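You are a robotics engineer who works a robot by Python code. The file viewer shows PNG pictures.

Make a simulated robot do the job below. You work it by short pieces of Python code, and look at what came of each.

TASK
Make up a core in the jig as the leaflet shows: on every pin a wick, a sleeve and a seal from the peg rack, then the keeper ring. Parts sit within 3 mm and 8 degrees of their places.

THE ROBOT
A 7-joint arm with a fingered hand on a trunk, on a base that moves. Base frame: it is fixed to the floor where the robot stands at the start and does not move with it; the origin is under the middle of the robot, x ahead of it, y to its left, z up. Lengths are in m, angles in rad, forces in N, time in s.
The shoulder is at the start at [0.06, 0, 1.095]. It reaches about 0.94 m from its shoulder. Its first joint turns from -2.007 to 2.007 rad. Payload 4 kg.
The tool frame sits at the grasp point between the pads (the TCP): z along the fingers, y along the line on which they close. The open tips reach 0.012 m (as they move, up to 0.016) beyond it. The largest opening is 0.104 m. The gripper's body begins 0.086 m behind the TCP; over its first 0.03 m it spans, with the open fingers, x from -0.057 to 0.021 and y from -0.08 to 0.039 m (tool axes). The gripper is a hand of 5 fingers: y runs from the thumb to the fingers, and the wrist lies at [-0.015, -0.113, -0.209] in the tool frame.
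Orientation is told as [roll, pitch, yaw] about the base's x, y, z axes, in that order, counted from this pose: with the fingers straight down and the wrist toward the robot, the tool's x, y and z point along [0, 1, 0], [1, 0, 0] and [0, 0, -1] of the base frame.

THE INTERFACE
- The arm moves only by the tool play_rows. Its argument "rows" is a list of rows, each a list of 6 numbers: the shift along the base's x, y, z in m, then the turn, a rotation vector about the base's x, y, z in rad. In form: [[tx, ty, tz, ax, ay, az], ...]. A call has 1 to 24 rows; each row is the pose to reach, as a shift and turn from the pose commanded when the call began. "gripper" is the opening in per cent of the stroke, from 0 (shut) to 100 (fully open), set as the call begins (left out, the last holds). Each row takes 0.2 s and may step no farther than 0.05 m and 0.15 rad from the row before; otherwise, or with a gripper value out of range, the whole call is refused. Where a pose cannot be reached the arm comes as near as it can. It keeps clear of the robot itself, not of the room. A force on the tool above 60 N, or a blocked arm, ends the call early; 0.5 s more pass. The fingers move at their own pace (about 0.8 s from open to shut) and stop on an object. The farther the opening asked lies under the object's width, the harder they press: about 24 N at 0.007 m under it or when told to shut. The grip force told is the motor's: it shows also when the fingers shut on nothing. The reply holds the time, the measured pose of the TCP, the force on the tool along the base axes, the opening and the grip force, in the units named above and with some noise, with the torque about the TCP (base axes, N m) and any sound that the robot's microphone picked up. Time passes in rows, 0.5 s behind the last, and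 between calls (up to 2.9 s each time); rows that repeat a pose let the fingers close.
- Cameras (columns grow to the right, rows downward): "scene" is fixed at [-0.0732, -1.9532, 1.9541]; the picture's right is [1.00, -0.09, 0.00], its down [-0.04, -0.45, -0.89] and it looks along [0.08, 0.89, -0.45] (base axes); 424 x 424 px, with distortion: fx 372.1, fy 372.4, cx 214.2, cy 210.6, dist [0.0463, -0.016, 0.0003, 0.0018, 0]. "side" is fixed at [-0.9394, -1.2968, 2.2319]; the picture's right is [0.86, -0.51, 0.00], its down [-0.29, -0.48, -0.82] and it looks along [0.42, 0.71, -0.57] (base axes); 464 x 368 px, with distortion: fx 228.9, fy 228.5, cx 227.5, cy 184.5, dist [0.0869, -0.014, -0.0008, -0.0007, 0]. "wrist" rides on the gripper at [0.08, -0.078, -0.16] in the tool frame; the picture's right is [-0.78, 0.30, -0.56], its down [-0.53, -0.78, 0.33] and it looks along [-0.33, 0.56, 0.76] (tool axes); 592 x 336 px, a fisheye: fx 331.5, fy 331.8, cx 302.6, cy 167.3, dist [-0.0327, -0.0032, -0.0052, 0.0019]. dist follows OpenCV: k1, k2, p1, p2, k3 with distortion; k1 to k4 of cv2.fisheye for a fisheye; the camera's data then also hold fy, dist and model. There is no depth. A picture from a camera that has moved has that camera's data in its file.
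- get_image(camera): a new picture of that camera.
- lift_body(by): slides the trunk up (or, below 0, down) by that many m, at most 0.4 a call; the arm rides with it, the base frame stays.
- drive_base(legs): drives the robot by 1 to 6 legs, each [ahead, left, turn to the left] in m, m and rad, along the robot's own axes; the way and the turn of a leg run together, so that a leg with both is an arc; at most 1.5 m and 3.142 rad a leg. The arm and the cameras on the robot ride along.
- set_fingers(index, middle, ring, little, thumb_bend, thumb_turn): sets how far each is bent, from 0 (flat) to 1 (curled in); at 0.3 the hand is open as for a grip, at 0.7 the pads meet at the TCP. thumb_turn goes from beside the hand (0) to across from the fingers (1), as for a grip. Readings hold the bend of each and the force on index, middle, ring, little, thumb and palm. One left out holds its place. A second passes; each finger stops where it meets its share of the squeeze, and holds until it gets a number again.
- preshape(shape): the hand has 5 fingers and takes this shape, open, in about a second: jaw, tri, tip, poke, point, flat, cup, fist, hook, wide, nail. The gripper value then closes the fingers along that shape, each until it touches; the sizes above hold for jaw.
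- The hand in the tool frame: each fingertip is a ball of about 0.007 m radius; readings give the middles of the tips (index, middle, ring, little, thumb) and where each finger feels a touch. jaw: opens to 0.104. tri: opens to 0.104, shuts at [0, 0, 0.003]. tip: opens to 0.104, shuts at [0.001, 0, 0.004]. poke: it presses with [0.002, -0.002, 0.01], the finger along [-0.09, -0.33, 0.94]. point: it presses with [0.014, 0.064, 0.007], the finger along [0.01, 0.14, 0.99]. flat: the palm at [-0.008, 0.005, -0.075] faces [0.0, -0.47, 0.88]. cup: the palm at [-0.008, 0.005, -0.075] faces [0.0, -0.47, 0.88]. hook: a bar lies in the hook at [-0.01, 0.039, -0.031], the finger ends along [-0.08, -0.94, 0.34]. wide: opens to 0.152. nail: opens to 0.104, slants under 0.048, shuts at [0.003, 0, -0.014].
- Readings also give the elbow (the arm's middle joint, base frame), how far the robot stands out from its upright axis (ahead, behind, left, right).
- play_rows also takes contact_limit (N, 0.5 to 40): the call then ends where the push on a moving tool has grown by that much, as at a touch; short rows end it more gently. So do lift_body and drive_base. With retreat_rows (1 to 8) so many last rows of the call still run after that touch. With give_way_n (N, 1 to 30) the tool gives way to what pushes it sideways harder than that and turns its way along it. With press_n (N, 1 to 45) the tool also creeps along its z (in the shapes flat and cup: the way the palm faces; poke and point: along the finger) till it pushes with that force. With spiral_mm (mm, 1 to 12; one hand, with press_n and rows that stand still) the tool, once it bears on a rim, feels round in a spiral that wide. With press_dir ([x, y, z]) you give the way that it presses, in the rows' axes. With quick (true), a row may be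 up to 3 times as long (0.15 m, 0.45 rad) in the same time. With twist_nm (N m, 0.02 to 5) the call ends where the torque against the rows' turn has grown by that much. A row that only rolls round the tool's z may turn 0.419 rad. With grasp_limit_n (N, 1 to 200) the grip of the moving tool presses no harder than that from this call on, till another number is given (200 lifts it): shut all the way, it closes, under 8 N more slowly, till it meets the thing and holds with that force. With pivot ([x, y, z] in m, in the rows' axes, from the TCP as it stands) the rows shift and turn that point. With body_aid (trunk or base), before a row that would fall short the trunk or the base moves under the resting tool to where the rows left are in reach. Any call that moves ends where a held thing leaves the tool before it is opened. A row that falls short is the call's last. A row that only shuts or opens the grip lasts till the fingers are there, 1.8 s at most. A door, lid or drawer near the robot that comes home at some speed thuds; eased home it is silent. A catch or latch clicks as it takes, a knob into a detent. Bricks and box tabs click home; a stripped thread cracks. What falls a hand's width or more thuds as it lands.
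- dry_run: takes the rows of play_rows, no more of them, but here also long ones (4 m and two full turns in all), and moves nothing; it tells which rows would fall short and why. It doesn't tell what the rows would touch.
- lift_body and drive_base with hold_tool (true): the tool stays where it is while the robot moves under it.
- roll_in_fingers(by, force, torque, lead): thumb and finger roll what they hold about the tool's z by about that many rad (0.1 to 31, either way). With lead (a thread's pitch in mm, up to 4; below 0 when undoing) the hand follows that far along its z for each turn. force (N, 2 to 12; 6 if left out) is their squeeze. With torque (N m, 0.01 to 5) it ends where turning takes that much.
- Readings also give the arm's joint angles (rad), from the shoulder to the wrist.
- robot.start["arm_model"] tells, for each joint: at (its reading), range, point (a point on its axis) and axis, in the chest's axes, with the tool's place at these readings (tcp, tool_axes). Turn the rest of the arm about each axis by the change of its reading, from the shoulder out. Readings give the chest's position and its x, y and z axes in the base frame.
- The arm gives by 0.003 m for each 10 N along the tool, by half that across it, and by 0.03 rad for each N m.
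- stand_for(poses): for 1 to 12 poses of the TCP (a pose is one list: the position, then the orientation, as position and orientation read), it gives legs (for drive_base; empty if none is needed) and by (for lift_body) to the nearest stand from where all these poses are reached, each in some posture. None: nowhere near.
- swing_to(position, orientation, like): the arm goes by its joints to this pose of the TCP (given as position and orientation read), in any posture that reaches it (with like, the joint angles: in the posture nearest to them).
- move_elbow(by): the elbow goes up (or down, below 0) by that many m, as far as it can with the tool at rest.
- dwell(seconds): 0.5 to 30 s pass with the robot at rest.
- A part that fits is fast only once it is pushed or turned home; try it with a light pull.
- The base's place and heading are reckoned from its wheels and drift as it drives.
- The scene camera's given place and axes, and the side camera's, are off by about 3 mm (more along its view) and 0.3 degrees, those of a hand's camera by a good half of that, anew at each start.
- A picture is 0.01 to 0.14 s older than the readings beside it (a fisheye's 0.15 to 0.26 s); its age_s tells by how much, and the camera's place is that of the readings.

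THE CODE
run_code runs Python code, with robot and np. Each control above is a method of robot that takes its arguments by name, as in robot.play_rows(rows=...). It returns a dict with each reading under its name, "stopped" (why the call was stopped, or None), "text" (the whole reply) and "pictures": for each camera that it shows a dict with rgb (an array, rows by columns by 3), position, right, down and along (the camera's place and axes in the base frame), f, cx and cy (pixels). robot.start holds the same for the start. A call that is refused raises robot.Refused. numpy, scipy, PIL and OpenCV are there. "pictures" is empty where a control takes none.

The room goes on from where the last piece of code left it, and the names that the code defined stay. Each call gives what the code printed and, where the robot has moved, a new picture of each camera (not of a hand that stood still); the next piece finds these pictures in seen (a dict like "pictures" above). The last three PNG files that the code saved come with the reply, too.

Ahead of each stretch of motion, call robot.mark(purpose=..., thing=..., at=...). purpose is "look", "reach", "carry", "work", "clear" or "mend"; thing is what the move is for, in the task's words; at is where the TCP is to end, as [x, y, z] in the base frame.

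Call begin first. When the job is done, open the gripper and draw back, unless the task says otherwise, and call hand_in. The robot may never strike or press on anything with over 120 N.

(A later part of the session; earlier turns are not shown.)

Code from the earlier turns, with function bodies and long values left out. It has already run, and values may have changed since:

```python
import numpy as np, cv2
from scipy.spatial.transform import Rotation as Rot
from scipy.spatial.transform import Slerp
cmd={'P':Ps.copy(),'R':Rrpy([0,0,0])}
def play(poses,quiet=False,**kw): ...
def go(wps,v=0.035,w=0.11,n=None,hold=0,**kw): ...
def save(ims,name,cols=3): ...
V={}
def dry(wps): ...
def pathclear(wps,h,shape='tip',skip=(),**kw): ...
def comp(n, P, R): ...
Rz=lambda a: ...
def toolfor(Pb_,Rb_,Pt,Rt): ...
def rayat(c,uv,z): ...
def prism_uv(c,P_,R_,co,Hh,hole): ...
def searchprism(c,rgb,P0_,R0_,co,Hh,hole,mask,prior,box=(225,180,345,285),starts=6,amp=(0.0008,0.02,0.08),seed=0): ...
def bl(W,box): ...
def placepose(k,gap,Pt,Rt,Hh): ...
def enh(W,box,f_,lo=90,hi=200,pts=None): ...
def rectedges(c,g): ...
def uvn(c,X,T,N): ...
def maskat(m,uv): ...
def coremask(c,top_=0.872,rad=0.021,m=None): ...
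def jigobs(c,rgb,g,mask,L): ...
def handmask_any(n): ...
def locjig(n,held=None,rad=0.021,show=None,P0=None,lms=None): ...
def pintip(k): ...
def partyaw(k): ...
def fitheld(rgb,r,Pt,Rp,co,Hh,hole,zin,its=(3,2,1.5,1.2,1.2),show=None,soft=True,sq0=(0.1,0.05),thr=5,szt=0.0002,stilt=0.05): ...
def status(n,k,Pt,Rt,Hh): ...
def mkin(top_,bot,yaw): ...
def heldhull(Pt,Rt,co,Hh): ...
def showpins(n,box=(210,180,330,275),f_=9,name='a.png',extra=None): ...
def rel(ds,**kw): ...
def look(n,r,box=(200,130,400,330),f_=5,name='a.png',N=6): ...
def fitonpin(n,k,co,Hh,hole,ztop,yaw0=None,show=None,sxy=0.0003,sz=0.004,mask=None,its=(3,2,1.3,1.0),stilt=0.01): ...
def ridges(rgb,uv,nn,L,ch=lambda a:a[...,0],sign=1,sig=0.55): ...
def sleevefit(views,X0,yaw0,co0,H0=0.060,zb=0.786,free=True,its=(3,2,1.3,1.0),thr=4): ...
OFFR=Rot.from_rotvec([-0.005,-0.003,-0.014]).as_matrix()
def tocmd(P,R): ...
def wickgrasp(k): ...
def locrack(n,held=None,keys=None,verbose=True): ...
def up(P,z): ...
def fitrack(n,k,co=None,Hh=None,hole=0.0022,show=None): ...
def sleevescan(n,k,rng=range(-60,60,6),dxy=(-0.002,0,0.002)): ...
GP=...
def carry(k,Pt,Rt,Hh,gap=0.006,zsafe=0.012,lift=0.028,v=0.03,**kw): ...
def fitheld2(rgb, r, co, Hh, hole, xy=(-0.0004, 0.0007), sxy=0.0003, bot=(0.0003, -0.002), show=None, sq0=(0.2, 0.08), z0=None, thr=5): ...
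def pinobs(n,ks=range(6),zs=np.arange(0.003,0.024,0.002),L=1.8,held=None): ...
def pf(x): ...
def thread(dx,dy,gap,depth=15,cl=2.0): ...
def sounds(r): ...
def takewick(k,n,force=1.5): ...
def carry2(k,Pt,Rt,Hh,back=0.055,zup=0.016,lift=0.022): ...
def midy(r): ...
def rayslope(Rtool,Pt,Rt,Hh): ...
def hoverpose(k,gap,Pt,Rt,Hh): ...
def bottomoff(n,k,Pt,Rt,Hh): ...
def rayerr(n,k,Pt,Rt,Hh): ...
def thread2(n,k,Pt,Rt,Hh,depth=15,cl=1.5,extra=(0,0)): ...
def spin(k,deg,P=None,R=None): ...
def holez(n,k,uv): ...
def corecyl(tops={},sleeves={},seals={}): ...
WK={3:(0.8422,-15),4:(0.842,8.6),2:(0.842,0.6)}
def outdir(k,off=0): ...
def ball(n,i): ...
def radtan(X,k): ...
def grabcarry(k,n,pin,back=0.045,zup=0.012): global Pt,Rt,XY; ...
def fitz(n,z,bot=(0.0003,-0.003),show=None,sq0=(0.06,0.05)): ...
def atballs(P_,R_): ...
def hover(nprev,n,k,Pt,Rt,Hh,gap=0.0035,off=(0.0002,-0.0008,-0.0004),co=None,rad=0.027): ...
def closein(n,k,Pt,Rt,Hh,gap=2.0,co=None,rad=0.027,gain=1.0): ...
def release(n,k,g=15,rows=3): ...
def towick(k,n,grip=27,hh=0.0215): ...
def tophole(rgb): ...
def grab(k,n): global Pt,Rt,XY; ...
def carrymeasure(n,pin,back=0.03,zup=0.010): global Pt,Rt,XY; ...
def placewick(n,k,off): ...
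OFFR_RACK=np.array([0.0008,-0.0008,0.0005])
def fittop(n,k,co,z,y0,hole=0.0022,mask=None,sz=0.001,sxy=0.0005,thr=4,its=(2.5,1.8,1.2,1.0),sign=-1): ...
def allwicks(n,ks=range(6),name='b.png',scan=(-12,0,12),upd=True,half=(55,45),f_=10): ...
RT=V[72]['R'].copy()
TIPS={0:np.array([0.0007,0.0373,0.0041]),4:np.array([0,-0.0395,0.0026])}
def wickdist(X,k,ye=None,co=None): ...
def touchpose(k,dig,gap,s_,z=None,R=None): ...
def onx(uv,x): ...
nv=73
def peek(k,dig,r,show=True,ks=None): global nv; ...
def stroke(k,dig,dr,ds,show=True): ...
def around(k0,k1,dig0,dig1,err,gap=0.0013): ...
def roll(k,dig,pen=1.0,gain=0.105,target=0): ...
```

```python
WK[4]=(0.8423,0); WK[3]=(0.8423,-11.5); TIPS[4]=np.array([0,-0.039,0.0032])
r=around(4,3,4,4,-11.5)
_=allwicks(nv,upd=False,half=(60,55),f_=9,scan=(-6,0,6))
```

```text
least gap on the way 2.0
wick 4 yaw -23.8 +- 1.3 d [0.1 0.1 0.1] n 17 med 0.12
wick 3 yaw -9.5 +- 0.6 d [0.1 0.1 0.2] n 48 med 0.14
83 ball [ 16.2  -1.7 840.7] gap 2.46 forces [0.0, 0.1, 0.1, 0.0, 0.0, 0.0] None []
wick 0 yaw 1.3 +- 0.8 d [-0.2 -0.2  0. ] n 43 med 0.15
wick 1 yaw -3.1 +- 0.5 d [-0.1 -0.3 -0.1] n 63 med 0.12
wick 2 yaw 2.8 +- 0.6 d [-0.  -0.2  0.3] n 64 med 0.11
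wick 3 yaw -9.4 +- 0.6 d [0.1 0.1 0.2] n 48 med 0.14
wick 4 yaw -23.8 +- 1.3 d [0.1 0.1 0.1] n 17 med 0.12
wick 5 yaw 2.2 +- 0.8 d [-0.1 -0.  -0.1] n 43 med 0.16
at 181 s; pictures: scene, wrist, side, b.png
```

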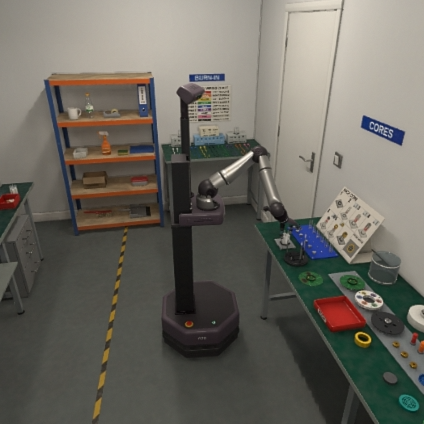

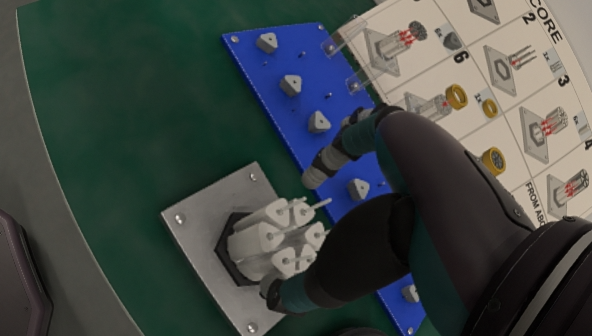

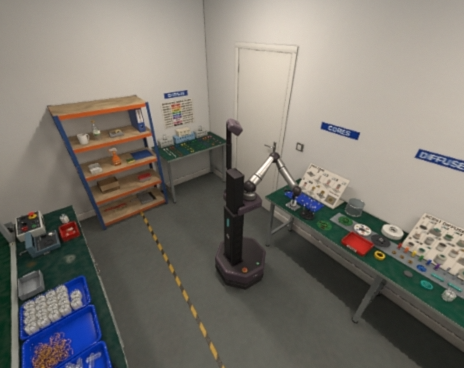

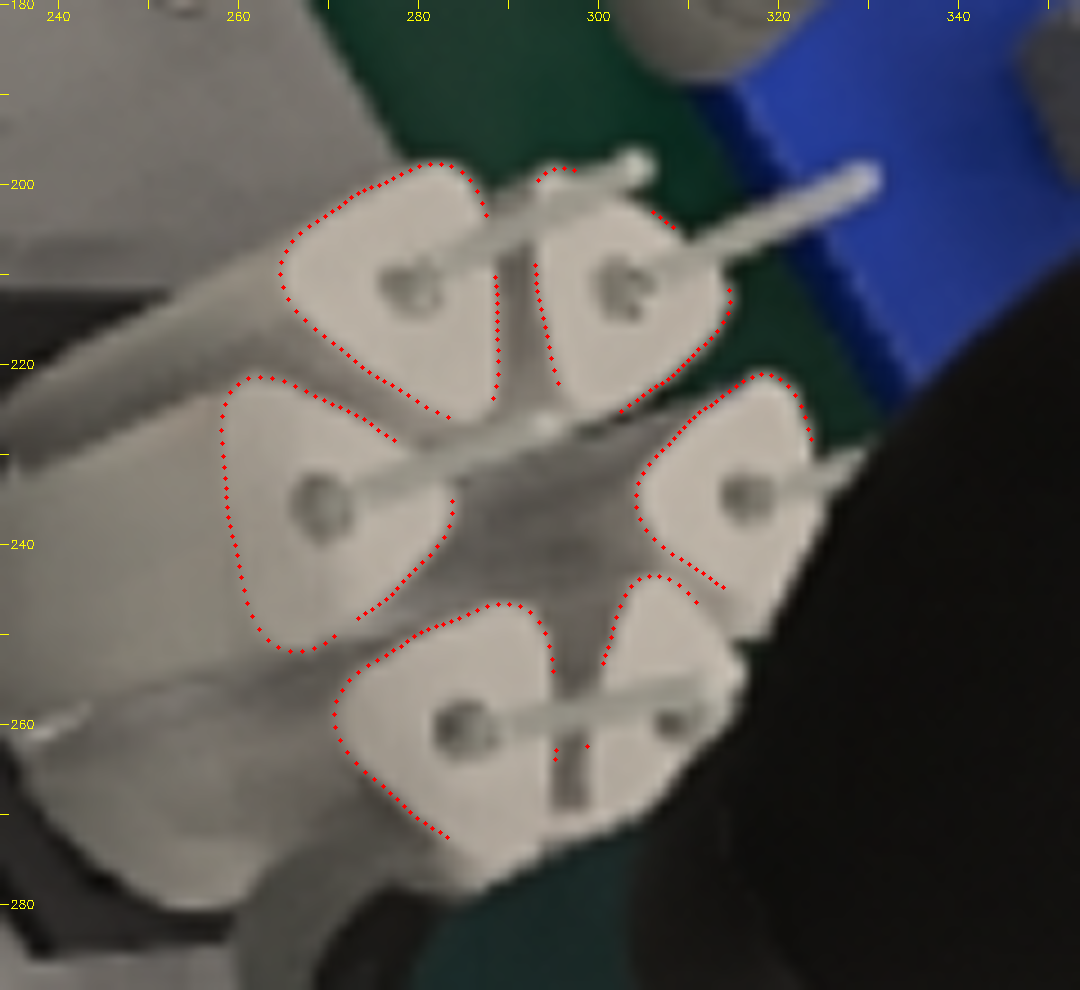

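```python
WK[4]=(0.8423,-24); WK[3]=(0.8423,-10.3)
r=roll(3,4,pen=0.4,gain=0.125)
```

```text
wick 3 yaw -5.2 +- 0.8 d [ 0.1  0.1 -0.5] n 34 med 0.16
84 ball [ 13.7   0.9 841.5] gap -0.20 forces [0.1, 0.0, 0.0, 0.0, 1.1, 0.0] None []
at 183 s; pictures: scene, wrist, side, b.png
```

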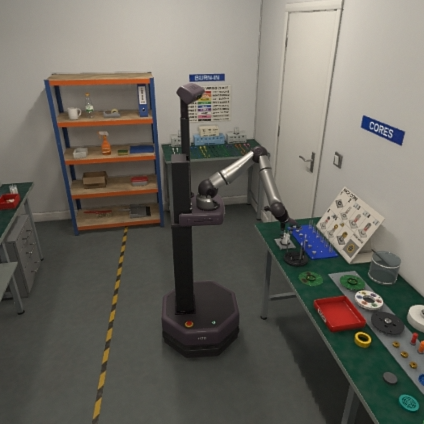

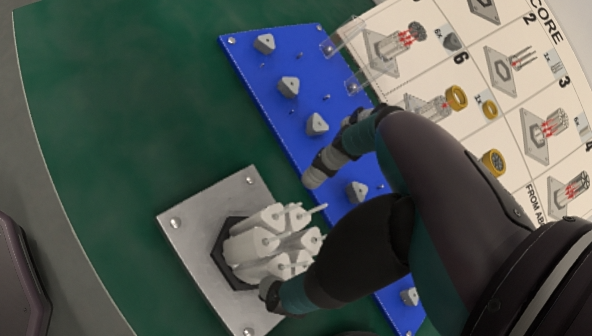

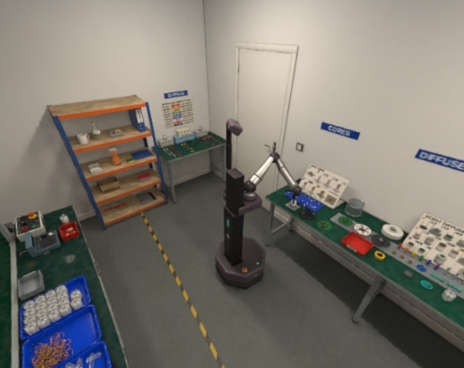

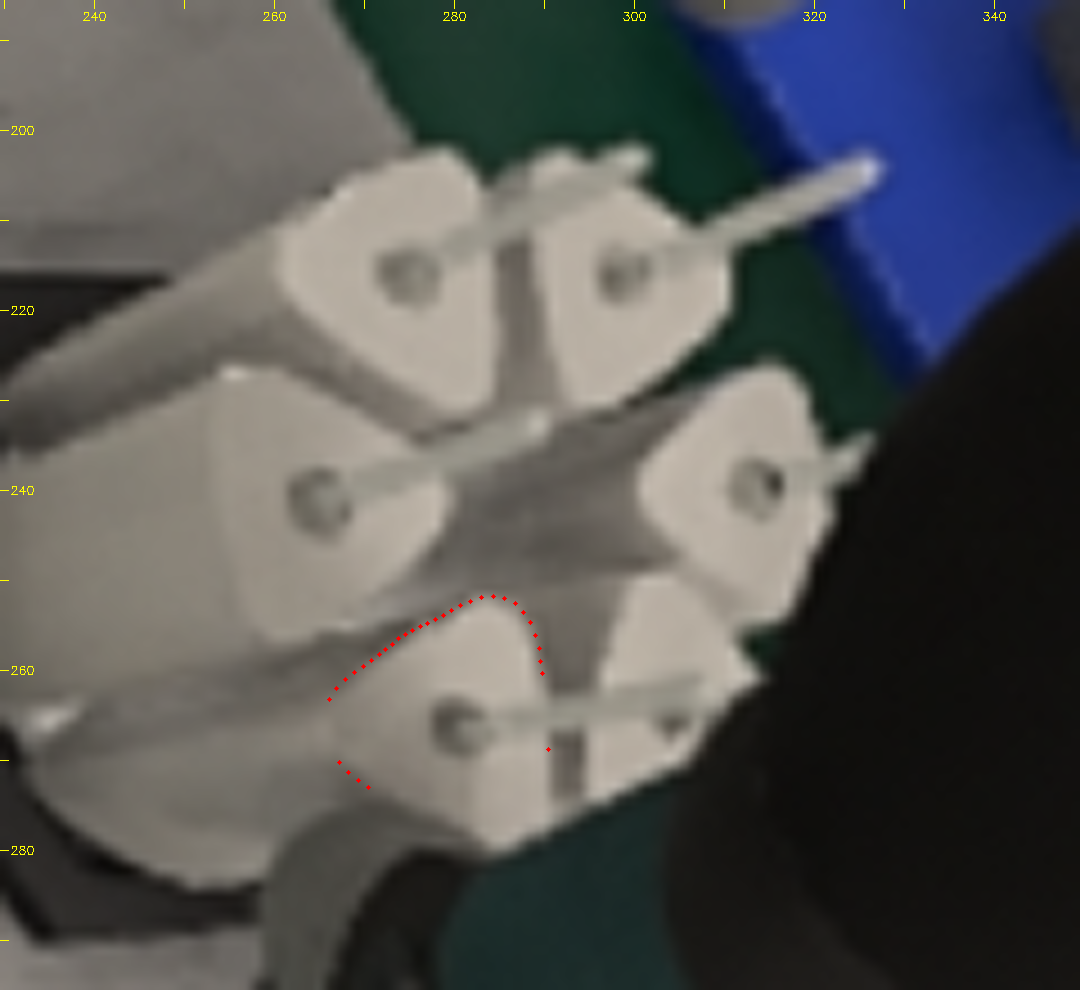

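```python
def backoff(k,dig,d=4.5,ks=None):
    o_=outdir(k); r=rel([o_*d*0.3,o_*d*0.7,o_*d,o_*d,o_*d],quiet=True); peek(k,dig,r,ks=ks); return r
r=backoff(3,4,ks=[3,4])
```

```text
wick 3 yaw -4.0 +- 0.6 d [0.1 0.1 0.2] n 50 med 0.10
wick 4 yaw -24.1 +- 1.1 d [0.1 0.2 0.1] n 21 med 0.08
85 ball [ 16.1  -0.1 840. ] gap 2.23 forces [0.0, 0.1, 0.0, 0.0, 0.1, 0.0] None []
at 184 s; pictures: scene, wrist, side, b.png
```

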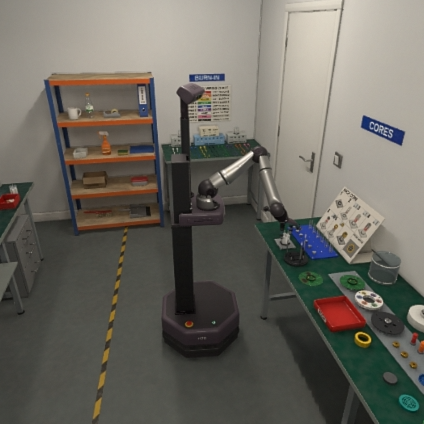

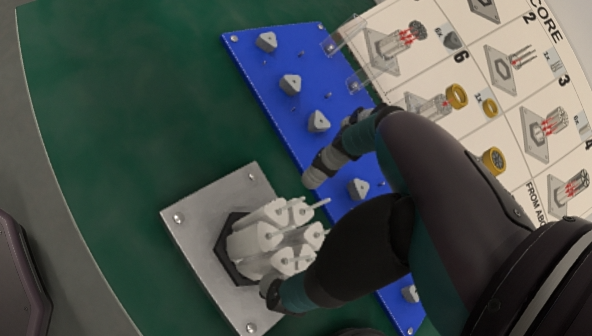

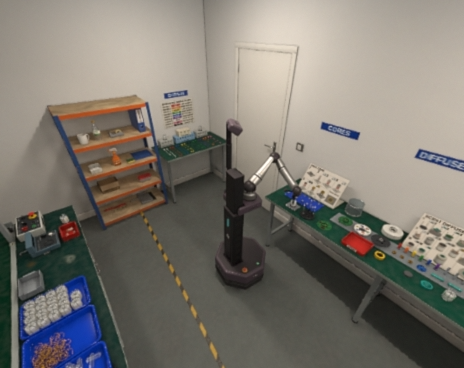

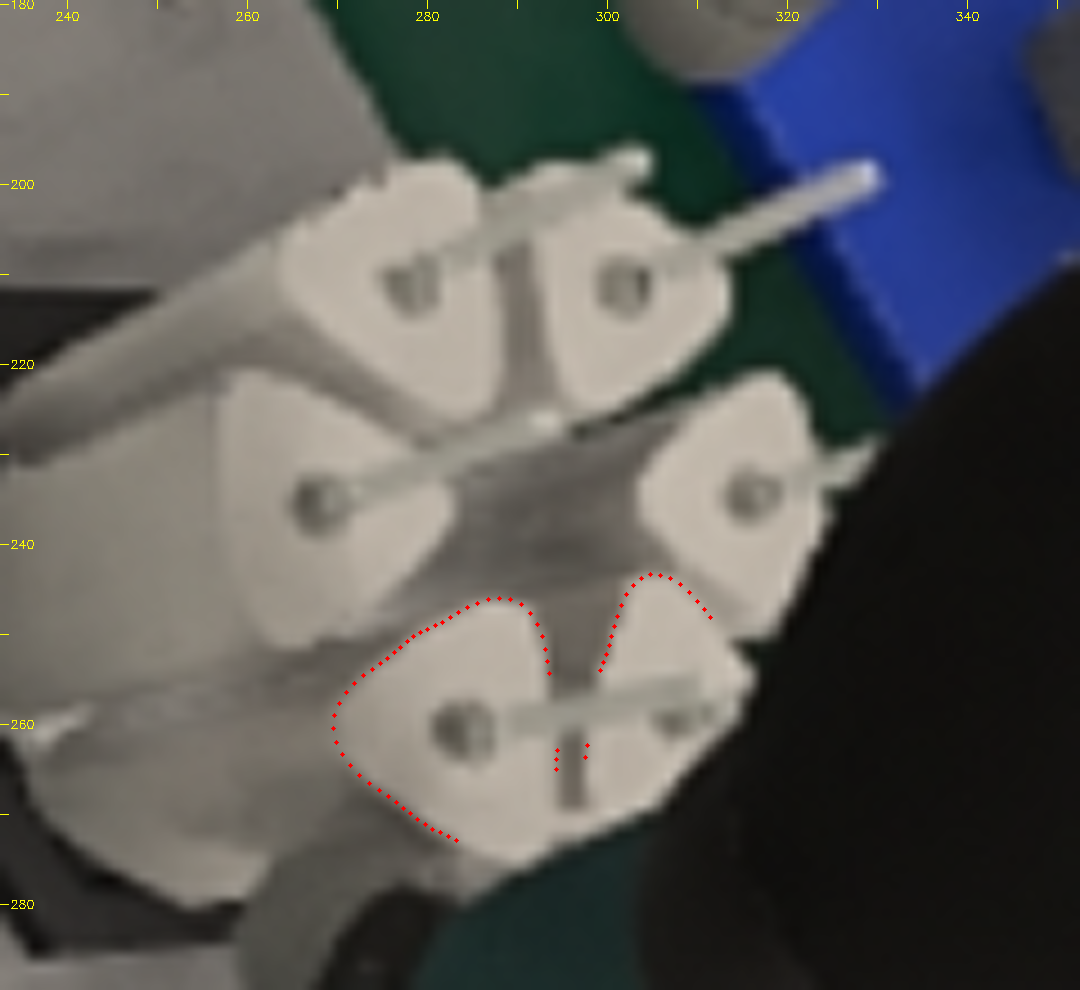

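```python
r=stroke(3,4,-1.5,0.9); print(r.get('touch'),r['fingertips'][4])
```

```text
wick 3 yaw 3.5 +- 0.6 d [ 0.1 -0.   0.3] n 44 med 0.09
86 ball [ 14.8   1.8 841. ] gap 1.07 forces [0.1, 0.0, 0.0, 0.0, 0.0, 0.1] None []
None [-0.0001, -0.0382, 0.0025]
at 185 s; pictures: scene, wrist, side, b.png
```

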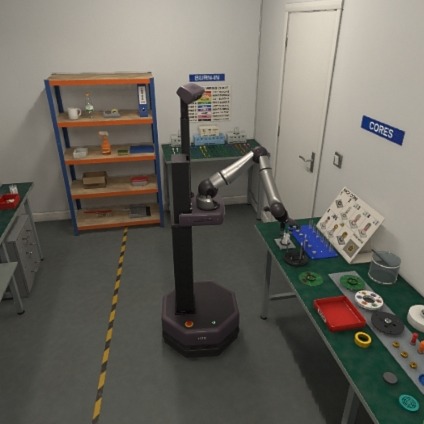

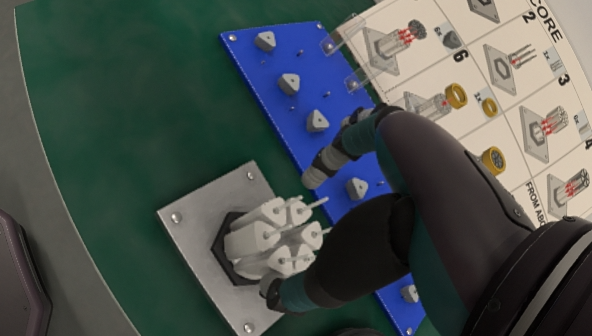

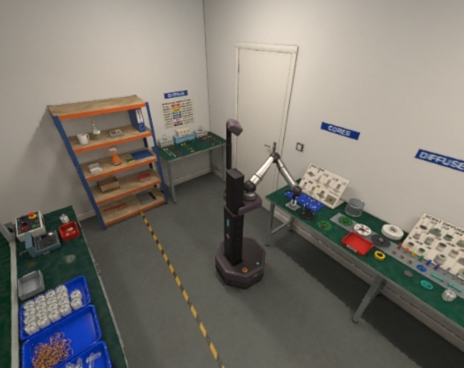

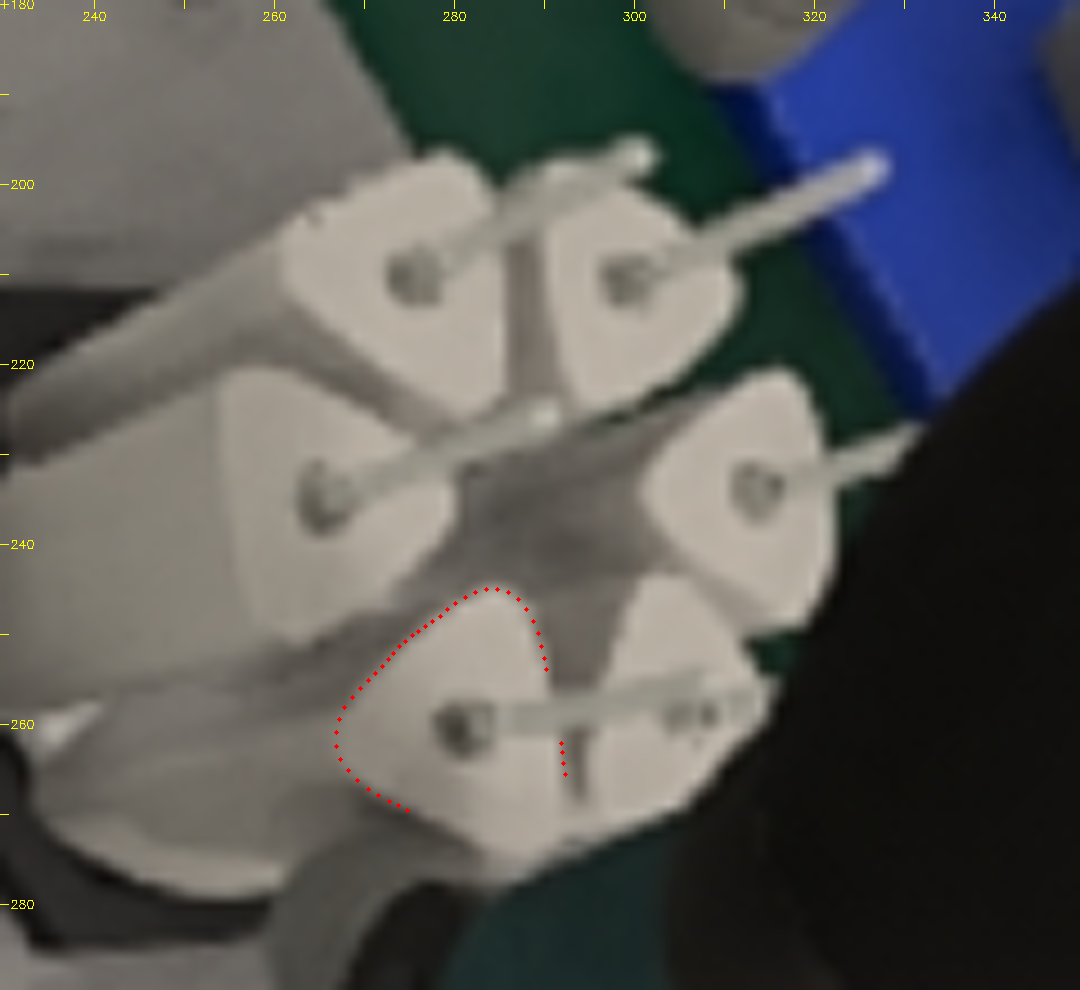

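```python
TIPS[4]=np.array([0,-0.0383,0.0028])
P_,R_=touchpose(4,4,0.0032,-0.0029); Pc,Rc=comp(nv,P_,R_); o0,o1=outdir(3),outdir(4); om=(o0+o1)/np.linalg.norm(o0+o1); c0=cmd['P'].copy()
robot.mark(purpose='mend',thing='wick',at=[float(x) for x in Pc])
ps=[(c0+0.002*o0,Rc),(c0+0.005*o0,Rc),(c0+0.007*o0+0.004*outdir(3,90),Rc),((c0+Pc)/2+0.0125*om,Rc),(Pc+0.007*o1-0.004*outdir(4,90),Rc),(Pc+0.003*o1,Rc),(Pc,Rc),(Pc,Rc),(Pc,Rc)]
off=V[nv]['P']-V[nv]['cmd'][0]; print([round(min(wickdist(P+off+RT@TIPS[d_],k_) for d_ in(0,4) for k_ in range(6))*1e3,1) for P,R in ps])
r=play(ps,quiet=True); peek(4,4,r,ks=[3,4])
g=wickdist(ball(nv,4),4)*1e3
r=stroke(4,4,-(g-0.6),2.5); print(r.get('touch'),r['fingertips'][4])
save([enh(V[n_]['W'],(235,240,300,300),9,70,190) for n_ in(nv-1,nv)],'a.png')
```

```text
[np.float64(3.1), np.float64(6.1), np.float64(5.9), np.float64(12.6), np.float64(11.2), np.float64(6.0), np.float64(3.2), np.float64(3.2), np.float64(3.2)]
wick 3 yaw 3.4 +- 0.5 d [-0.1  0.   0.2] n 63 med 0.11
wick 4 yaw -25.0 +- 0.6 d [0.1 0.4 0.1] n 57 med 0.17
87 ball [ 17.6  -3.6 840.5] gap 3.92 forces [0.0, 0.1, 0.0, 0.0, 0.0, 0.1] None []
wick 4 yaw -5.8 +- 1.1 d [-0.   0.1 -0.2] n 32 med 0.14
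88 ball [ 14.   -1.2 839.8] gap 0.21 forces [0.0, 0.0, 0.0, 0.0, 0.4, 0.1] None []
[None, None, None, None, [0.0058, -0.0339, 0.0029]] [-0.0002, -0.0387, 0.0033]
at 188 s; pictures: scene, wrist, side, b.png, a.png
```

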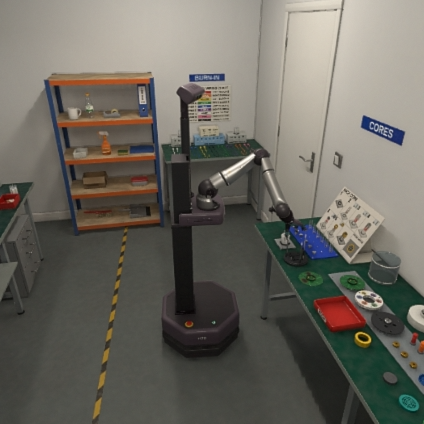

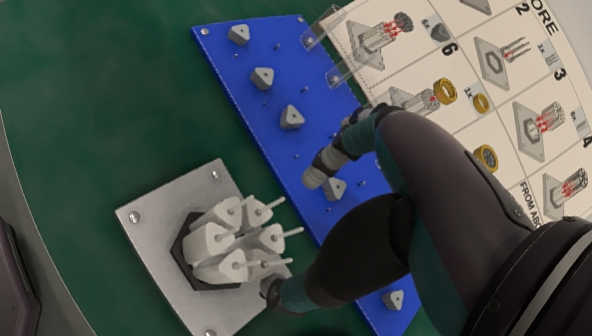

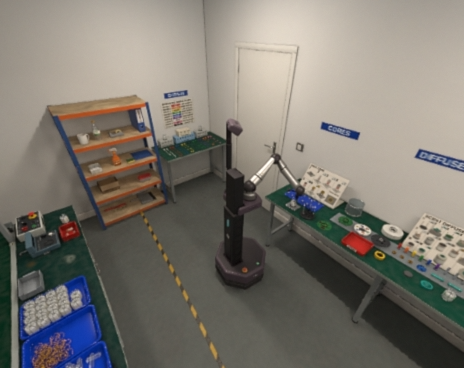

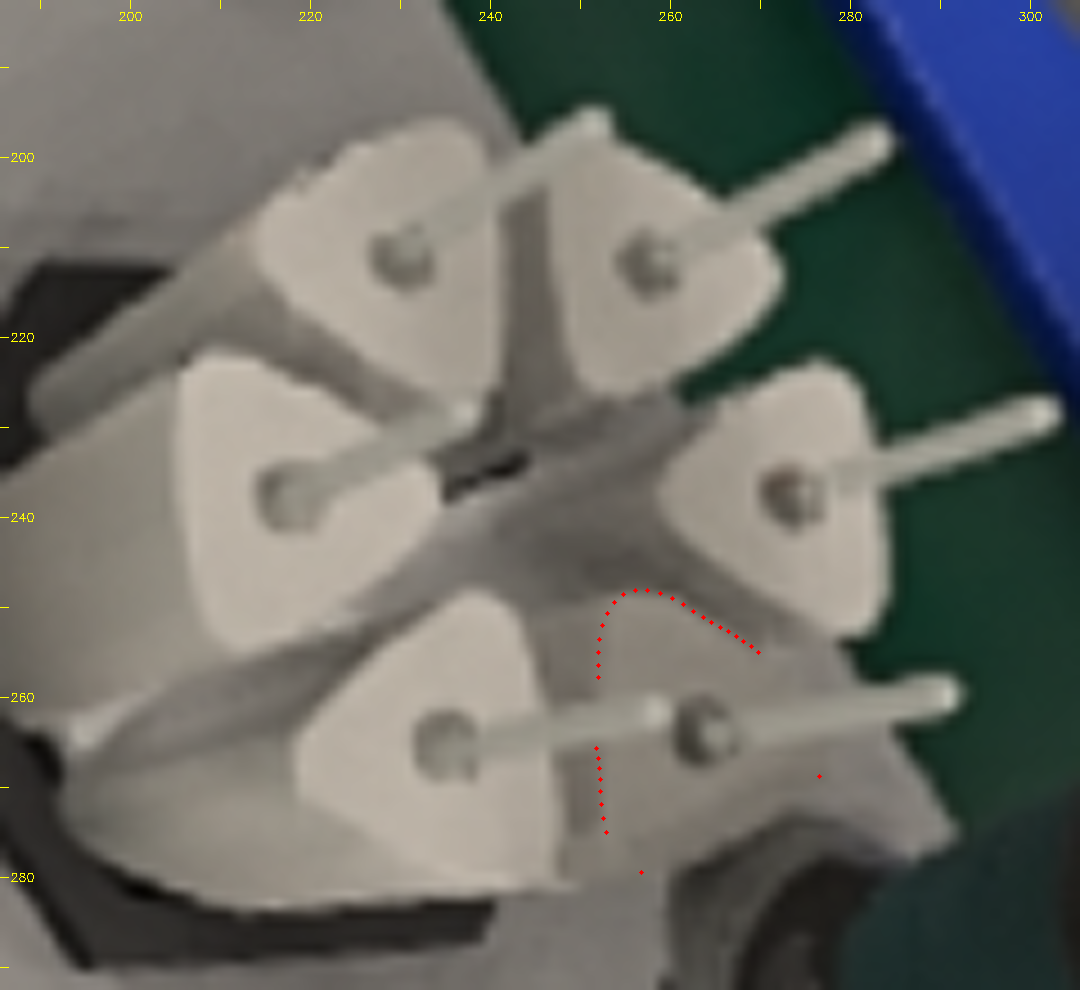

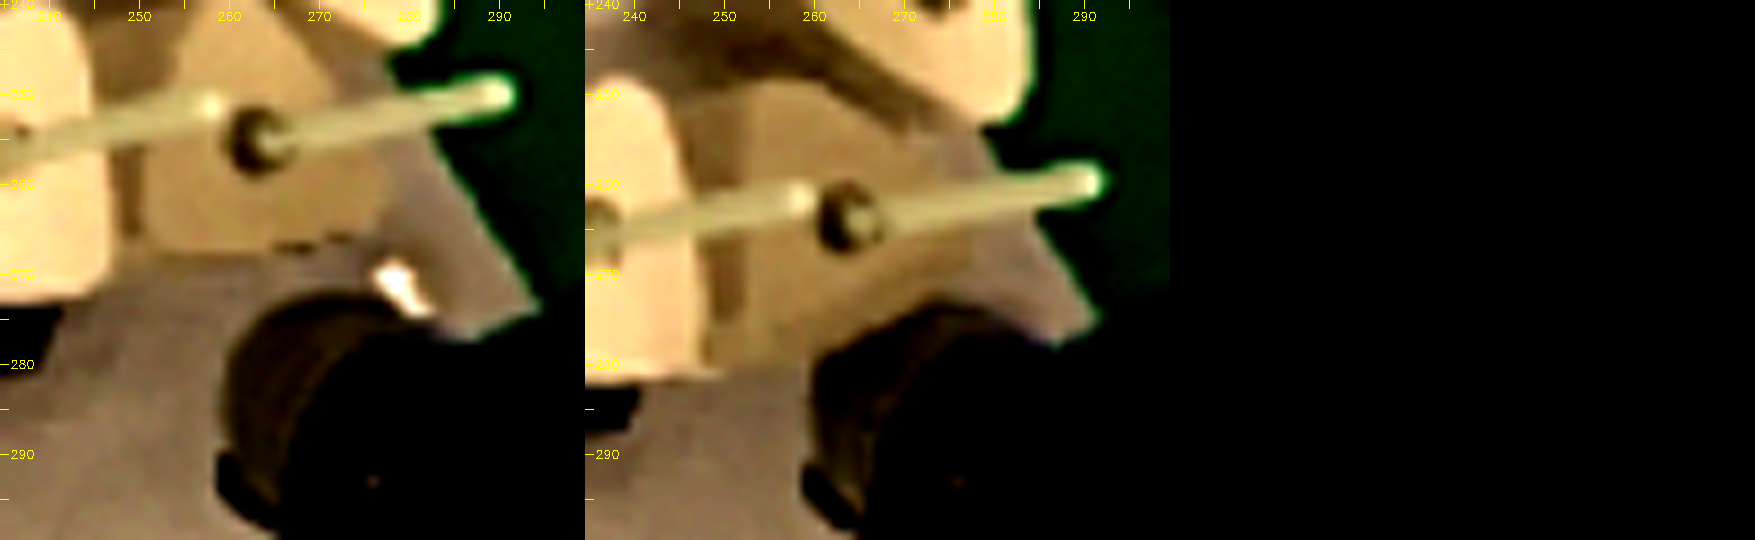

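```python
t_=outdir(4,90)*0.5; o_=outdir(4)
r=rel([t_,t_,t_+1.5*o_,t_+3.5*o_,t_+6*o_,t_+6*o_,t_+6*o_],quiet=True); peek(4,4,r,ks=range(6))
```

```text
wick 0 yaw 0.3 +- 0.6 d [ 0.  -0.2 -0.3] n 55 med 0.12
wick 1 yaw -4.0 +- 0.6 d [ 0.1 -0.2 -0.4] n 58 med 0.13
wick 2 yaw 3.0 +- 0.6 d [ 0.1 -0.1  0.2] n 62 med 0.13
wick 3 yaw 4.3 +- 0.5 d [ 0.1  0.  -0.1] n 63 med 0.12
wick 4 yaw 7.9 +- 0.7 d [ 0.1  0.2 -0.5] n 58 med 0.17
wick 5 yaw 0.0 +- 0.5 d [-0.1  0.  -0.1] n 66 med 0.12
89 ball [ 19.3   0.6 839.3] gap 5.40 forces [0.0, 0.0, 0.1, 0.1, 0.0, 0.0] None []
at 190 s; pictures: scene, wrist, side, b.png
```

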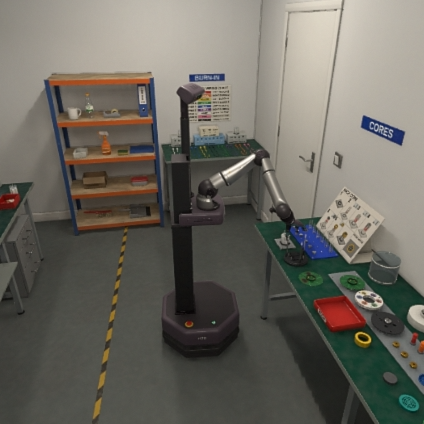

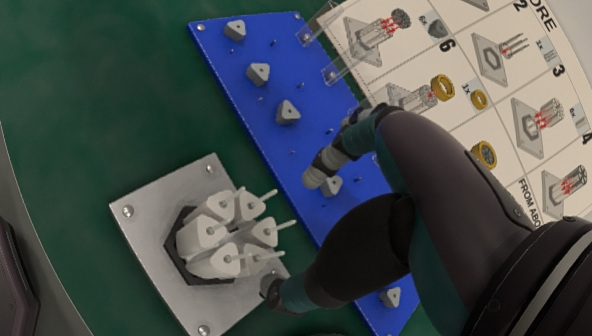

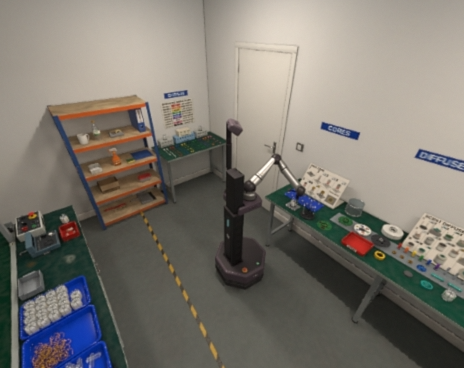

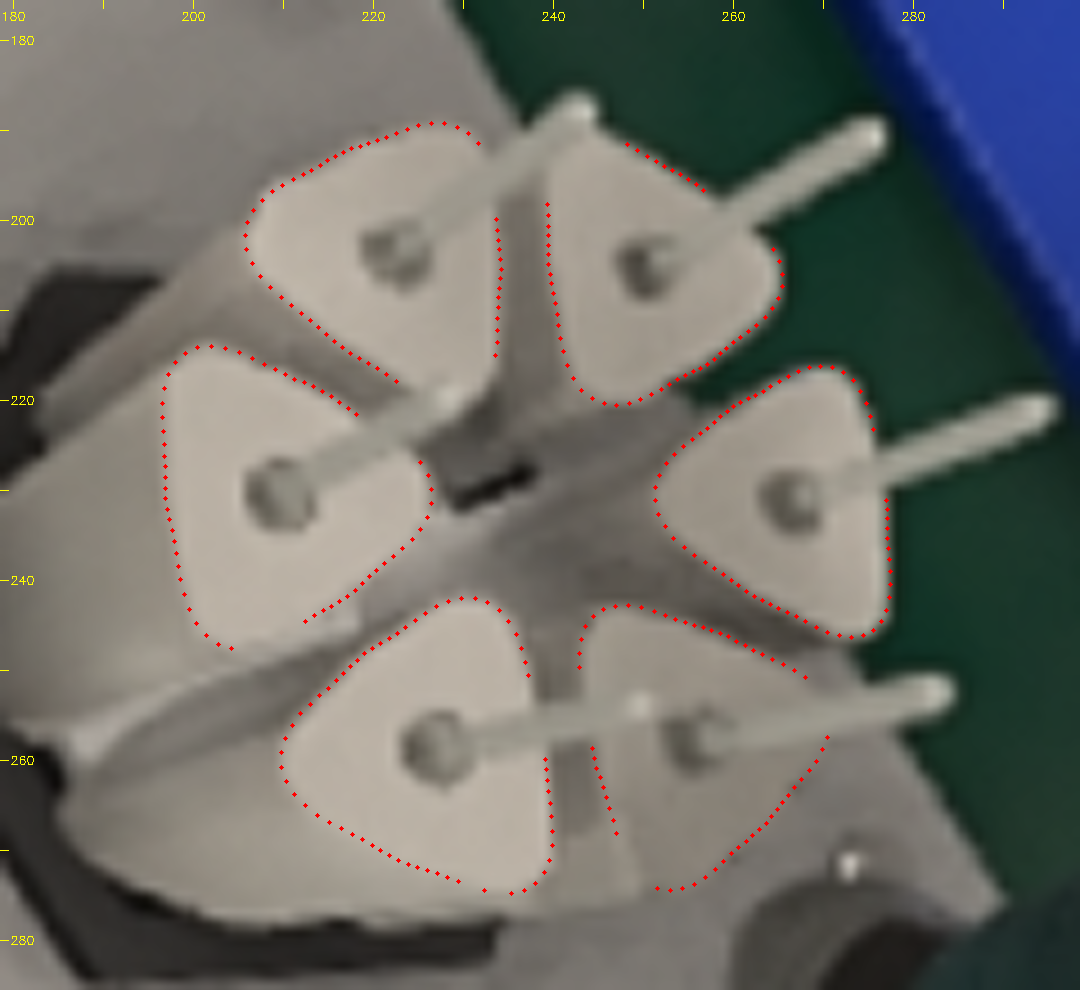

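```python
r=stroke(4,4,-4.4,-0.7); print(r.get('touch'),r['fingertips'][4])
```

```text
wick 4 yaw 7.7 +- 0.8 d [-0.   0.1 -0. ] n 43 med 0.15
90 ball [ 16.1   0.1 839.1] gap 2.25 forces [0.1, 0.0, 0.0, 0.0, 0.1, 0.0] None []
None [-0.0002, -0.0387, 0.0033]
at 191 s; pictures: scene, wrist, side, b.png
```

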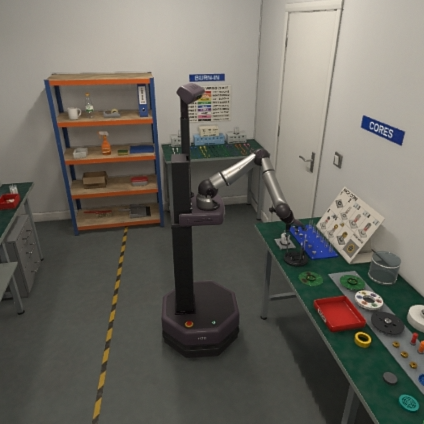

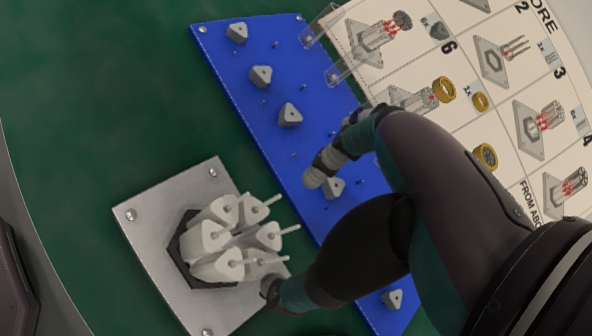

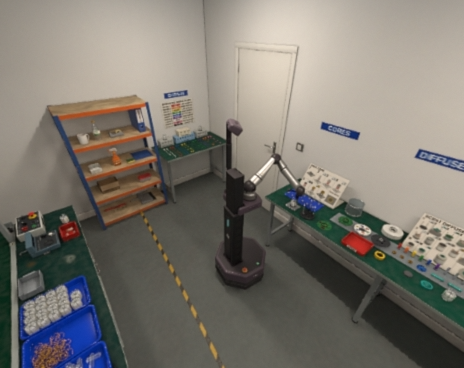

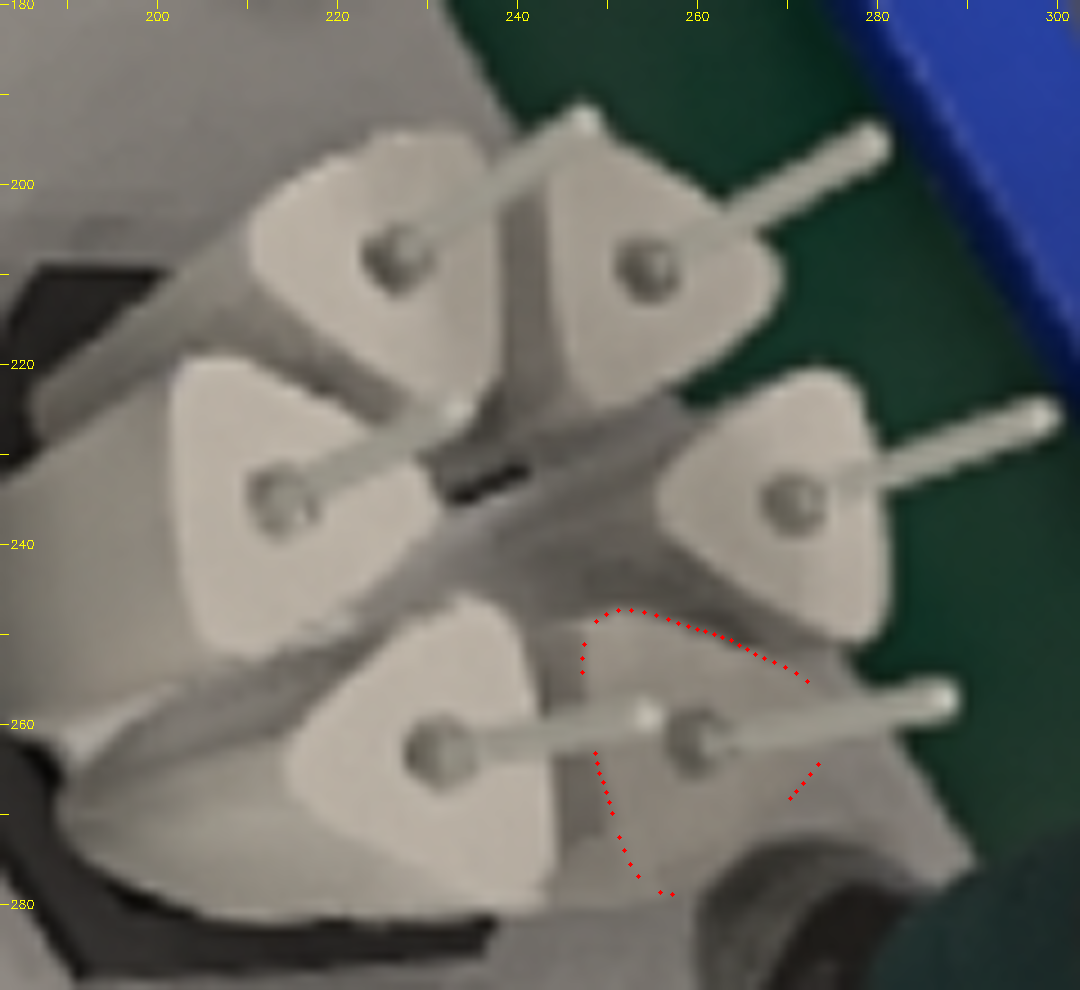

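```python
o_,t_=outdir(4),outdir(4,90); a_=-1.8*o_; b_=a_-0.9*t_
r=rel([a_,a_,b_,b_,b_+1.5*o_,b_+3.5*o_,b_+5.5*o_,b_+5.5*o_,b_+5.5*o_],quiet=True); peek(4,4,r,ks=[4])
```

```text
wick 4 yaw -1.1 +- 0.6 d [-0.   0.1 -0.4] n 58 med 0.09
91 ball [ 18.4  -1.2 839.3] gap 4.58 forces [0.0, 0.0, 0.1, 0.1, 0.0, 0.0] None []
at 193 s; pictures: scene, wrist, side, b.png
```

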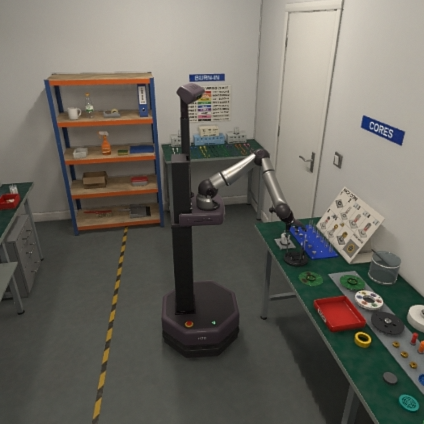

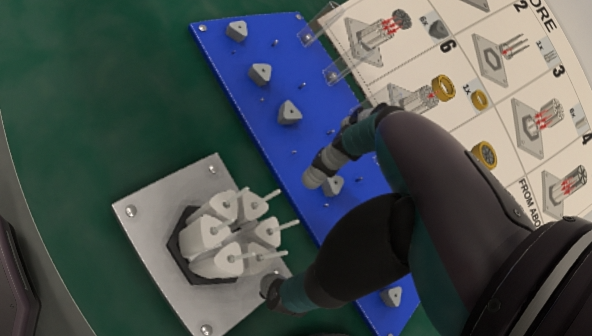

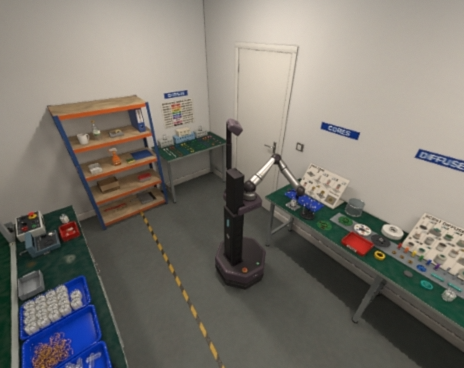

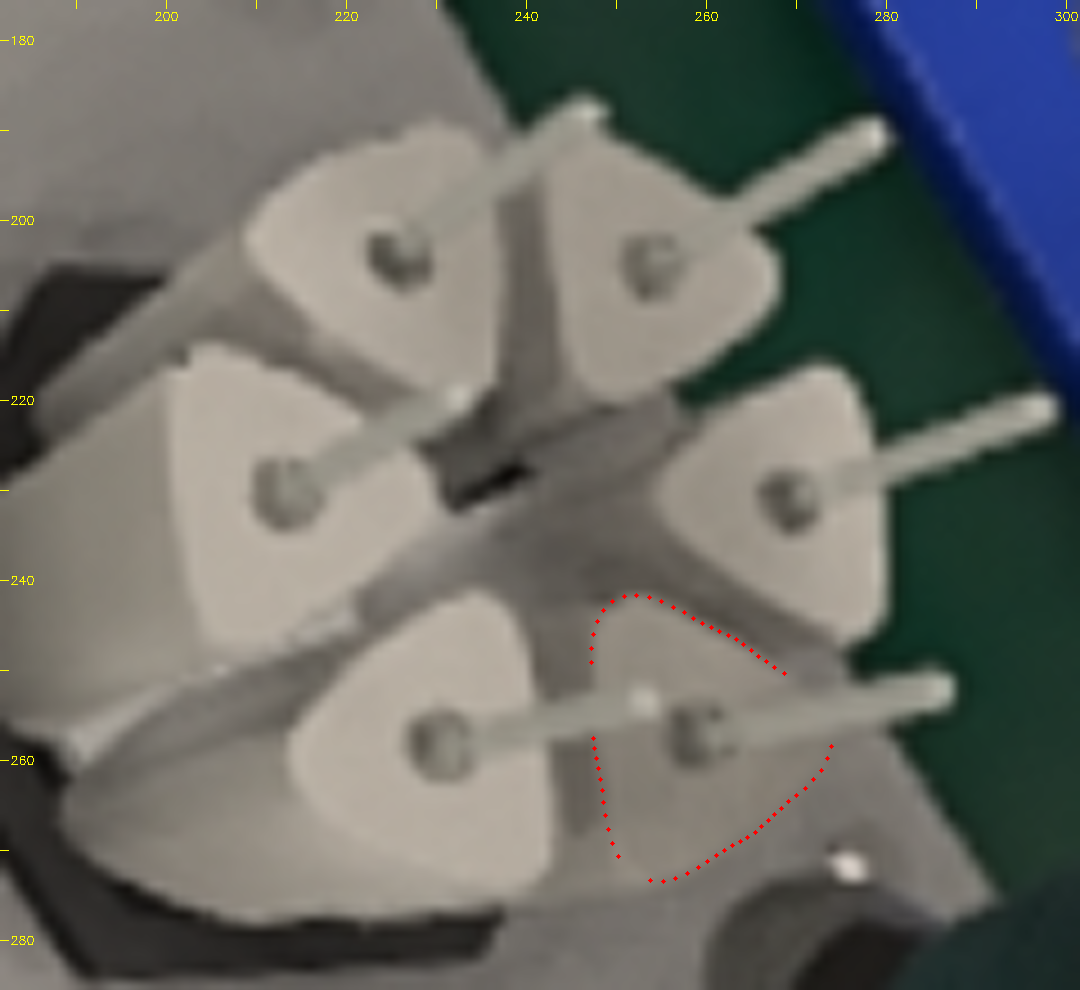

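```python
WK.update({0:(0.8423,0.5),1:(0.8423,-3.3),2:(0.8423,2.8),3:(0.8423,3.7),4:(0.8423,-1.1),5:(0.8423,0.7)}); SV={}; corecyl(WK,SV)
ZG=0.8455; PtS,RtS=mkin([0.0001,-0.0025,-0.002],[0.0001,-0.0043,0.0575],0)
def sleevegrasp(g): return toolfor(np.r_[GP[g][0],ZG],Rz(np.radians(GP[g][1])),PtS,RtS)
def gskip(g): return [g+c_ for c_ in('','a','b','c')]
def tosleeve(g,n,grip=33,hh=0.0245):
    Pg,Rg=sleevegrasp(g); Pg=Pg+OFFR_RACK; Rg=OFFR@Rg
    Rm=Slerp([0,1],Rot.from_matrix([cmd['R'],Rg])); dv=Pg-cmd['P']; dv[2]=0; u=dv/np.linalg.norm(dv)
    P1=cmd['P']+0.35*dv; P1[2]=max(P1[2]+0.003,0.895)
    wps=[(P1,Rm(0.4).as_matrix()),(Pg-0.035*u+[0,0,0.042],Rm(0.88).as_matrix()),(Pg-0.004*u+[0,0,0.027],Rg),(up(Pg,0.015),Rg)]
    cl=pathclear(wps+[(Pg,Rg)],hh,'tip',skip=gskip(g)); print(cl)
    if cl[0]>1.5 and dry(wps):
        robot.mark(purpose='reach',thing='sleeve',at=[float(x) for x in Pg])
        r=go(wps,v=0.03,hold=2,gripper=grip,quiet=True); print(r['stopped'],r['shape'],r['opening'],r['fingertips'],sounds(r)); look(n,r,box=(220,150,380,290),f_=7); locrack(n); return r
OFFR_RACK=np.array([0.0003,-0.0008,0.0007])
robot.mark(purpose='clear',thing='wick',at=[float(x) for x in up(cmd['P'],0.05)])
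r=go([(cmd['P']+0.003*outdir(4)+[0,0,0.015],None),(cmd['P']+0.003*outdir(4)+[0.004,0,0.052],None)],n=4,quiet=True)
nv=92; r=tosleeve('g3',nv)
```

```text
(24.5, 'pin4', 't1', 0, 37)
every row is in reach
None tip 0.0359 [[0.0016, 0.0238, 0.003], [-0.0099, -0.0042, -0.0468], [-0.0249, -0.0067, -0.0548], [-0.0358, -0.0081, -0.0608], [-0.0003, -0.0251, 0.0027]] []
loc 92 [-1.9  0.5  0.6  2.8  1.8  1.6] {'s0': [0.1, -0.2], 's1': [0.1, 0.1], 's2': [0.2, 0.0], 's3': [-0.1, 0.1], 'rBL': [-0.3, -0.1]} sd [0.22 0.22 0.5  2.5  2.53 1.16]
bad [] est-cmd [-3.5  1.8  0.6] [ 7.  0. 19.]
at 196 s; pictures: scene, wrist, side, a.png
```

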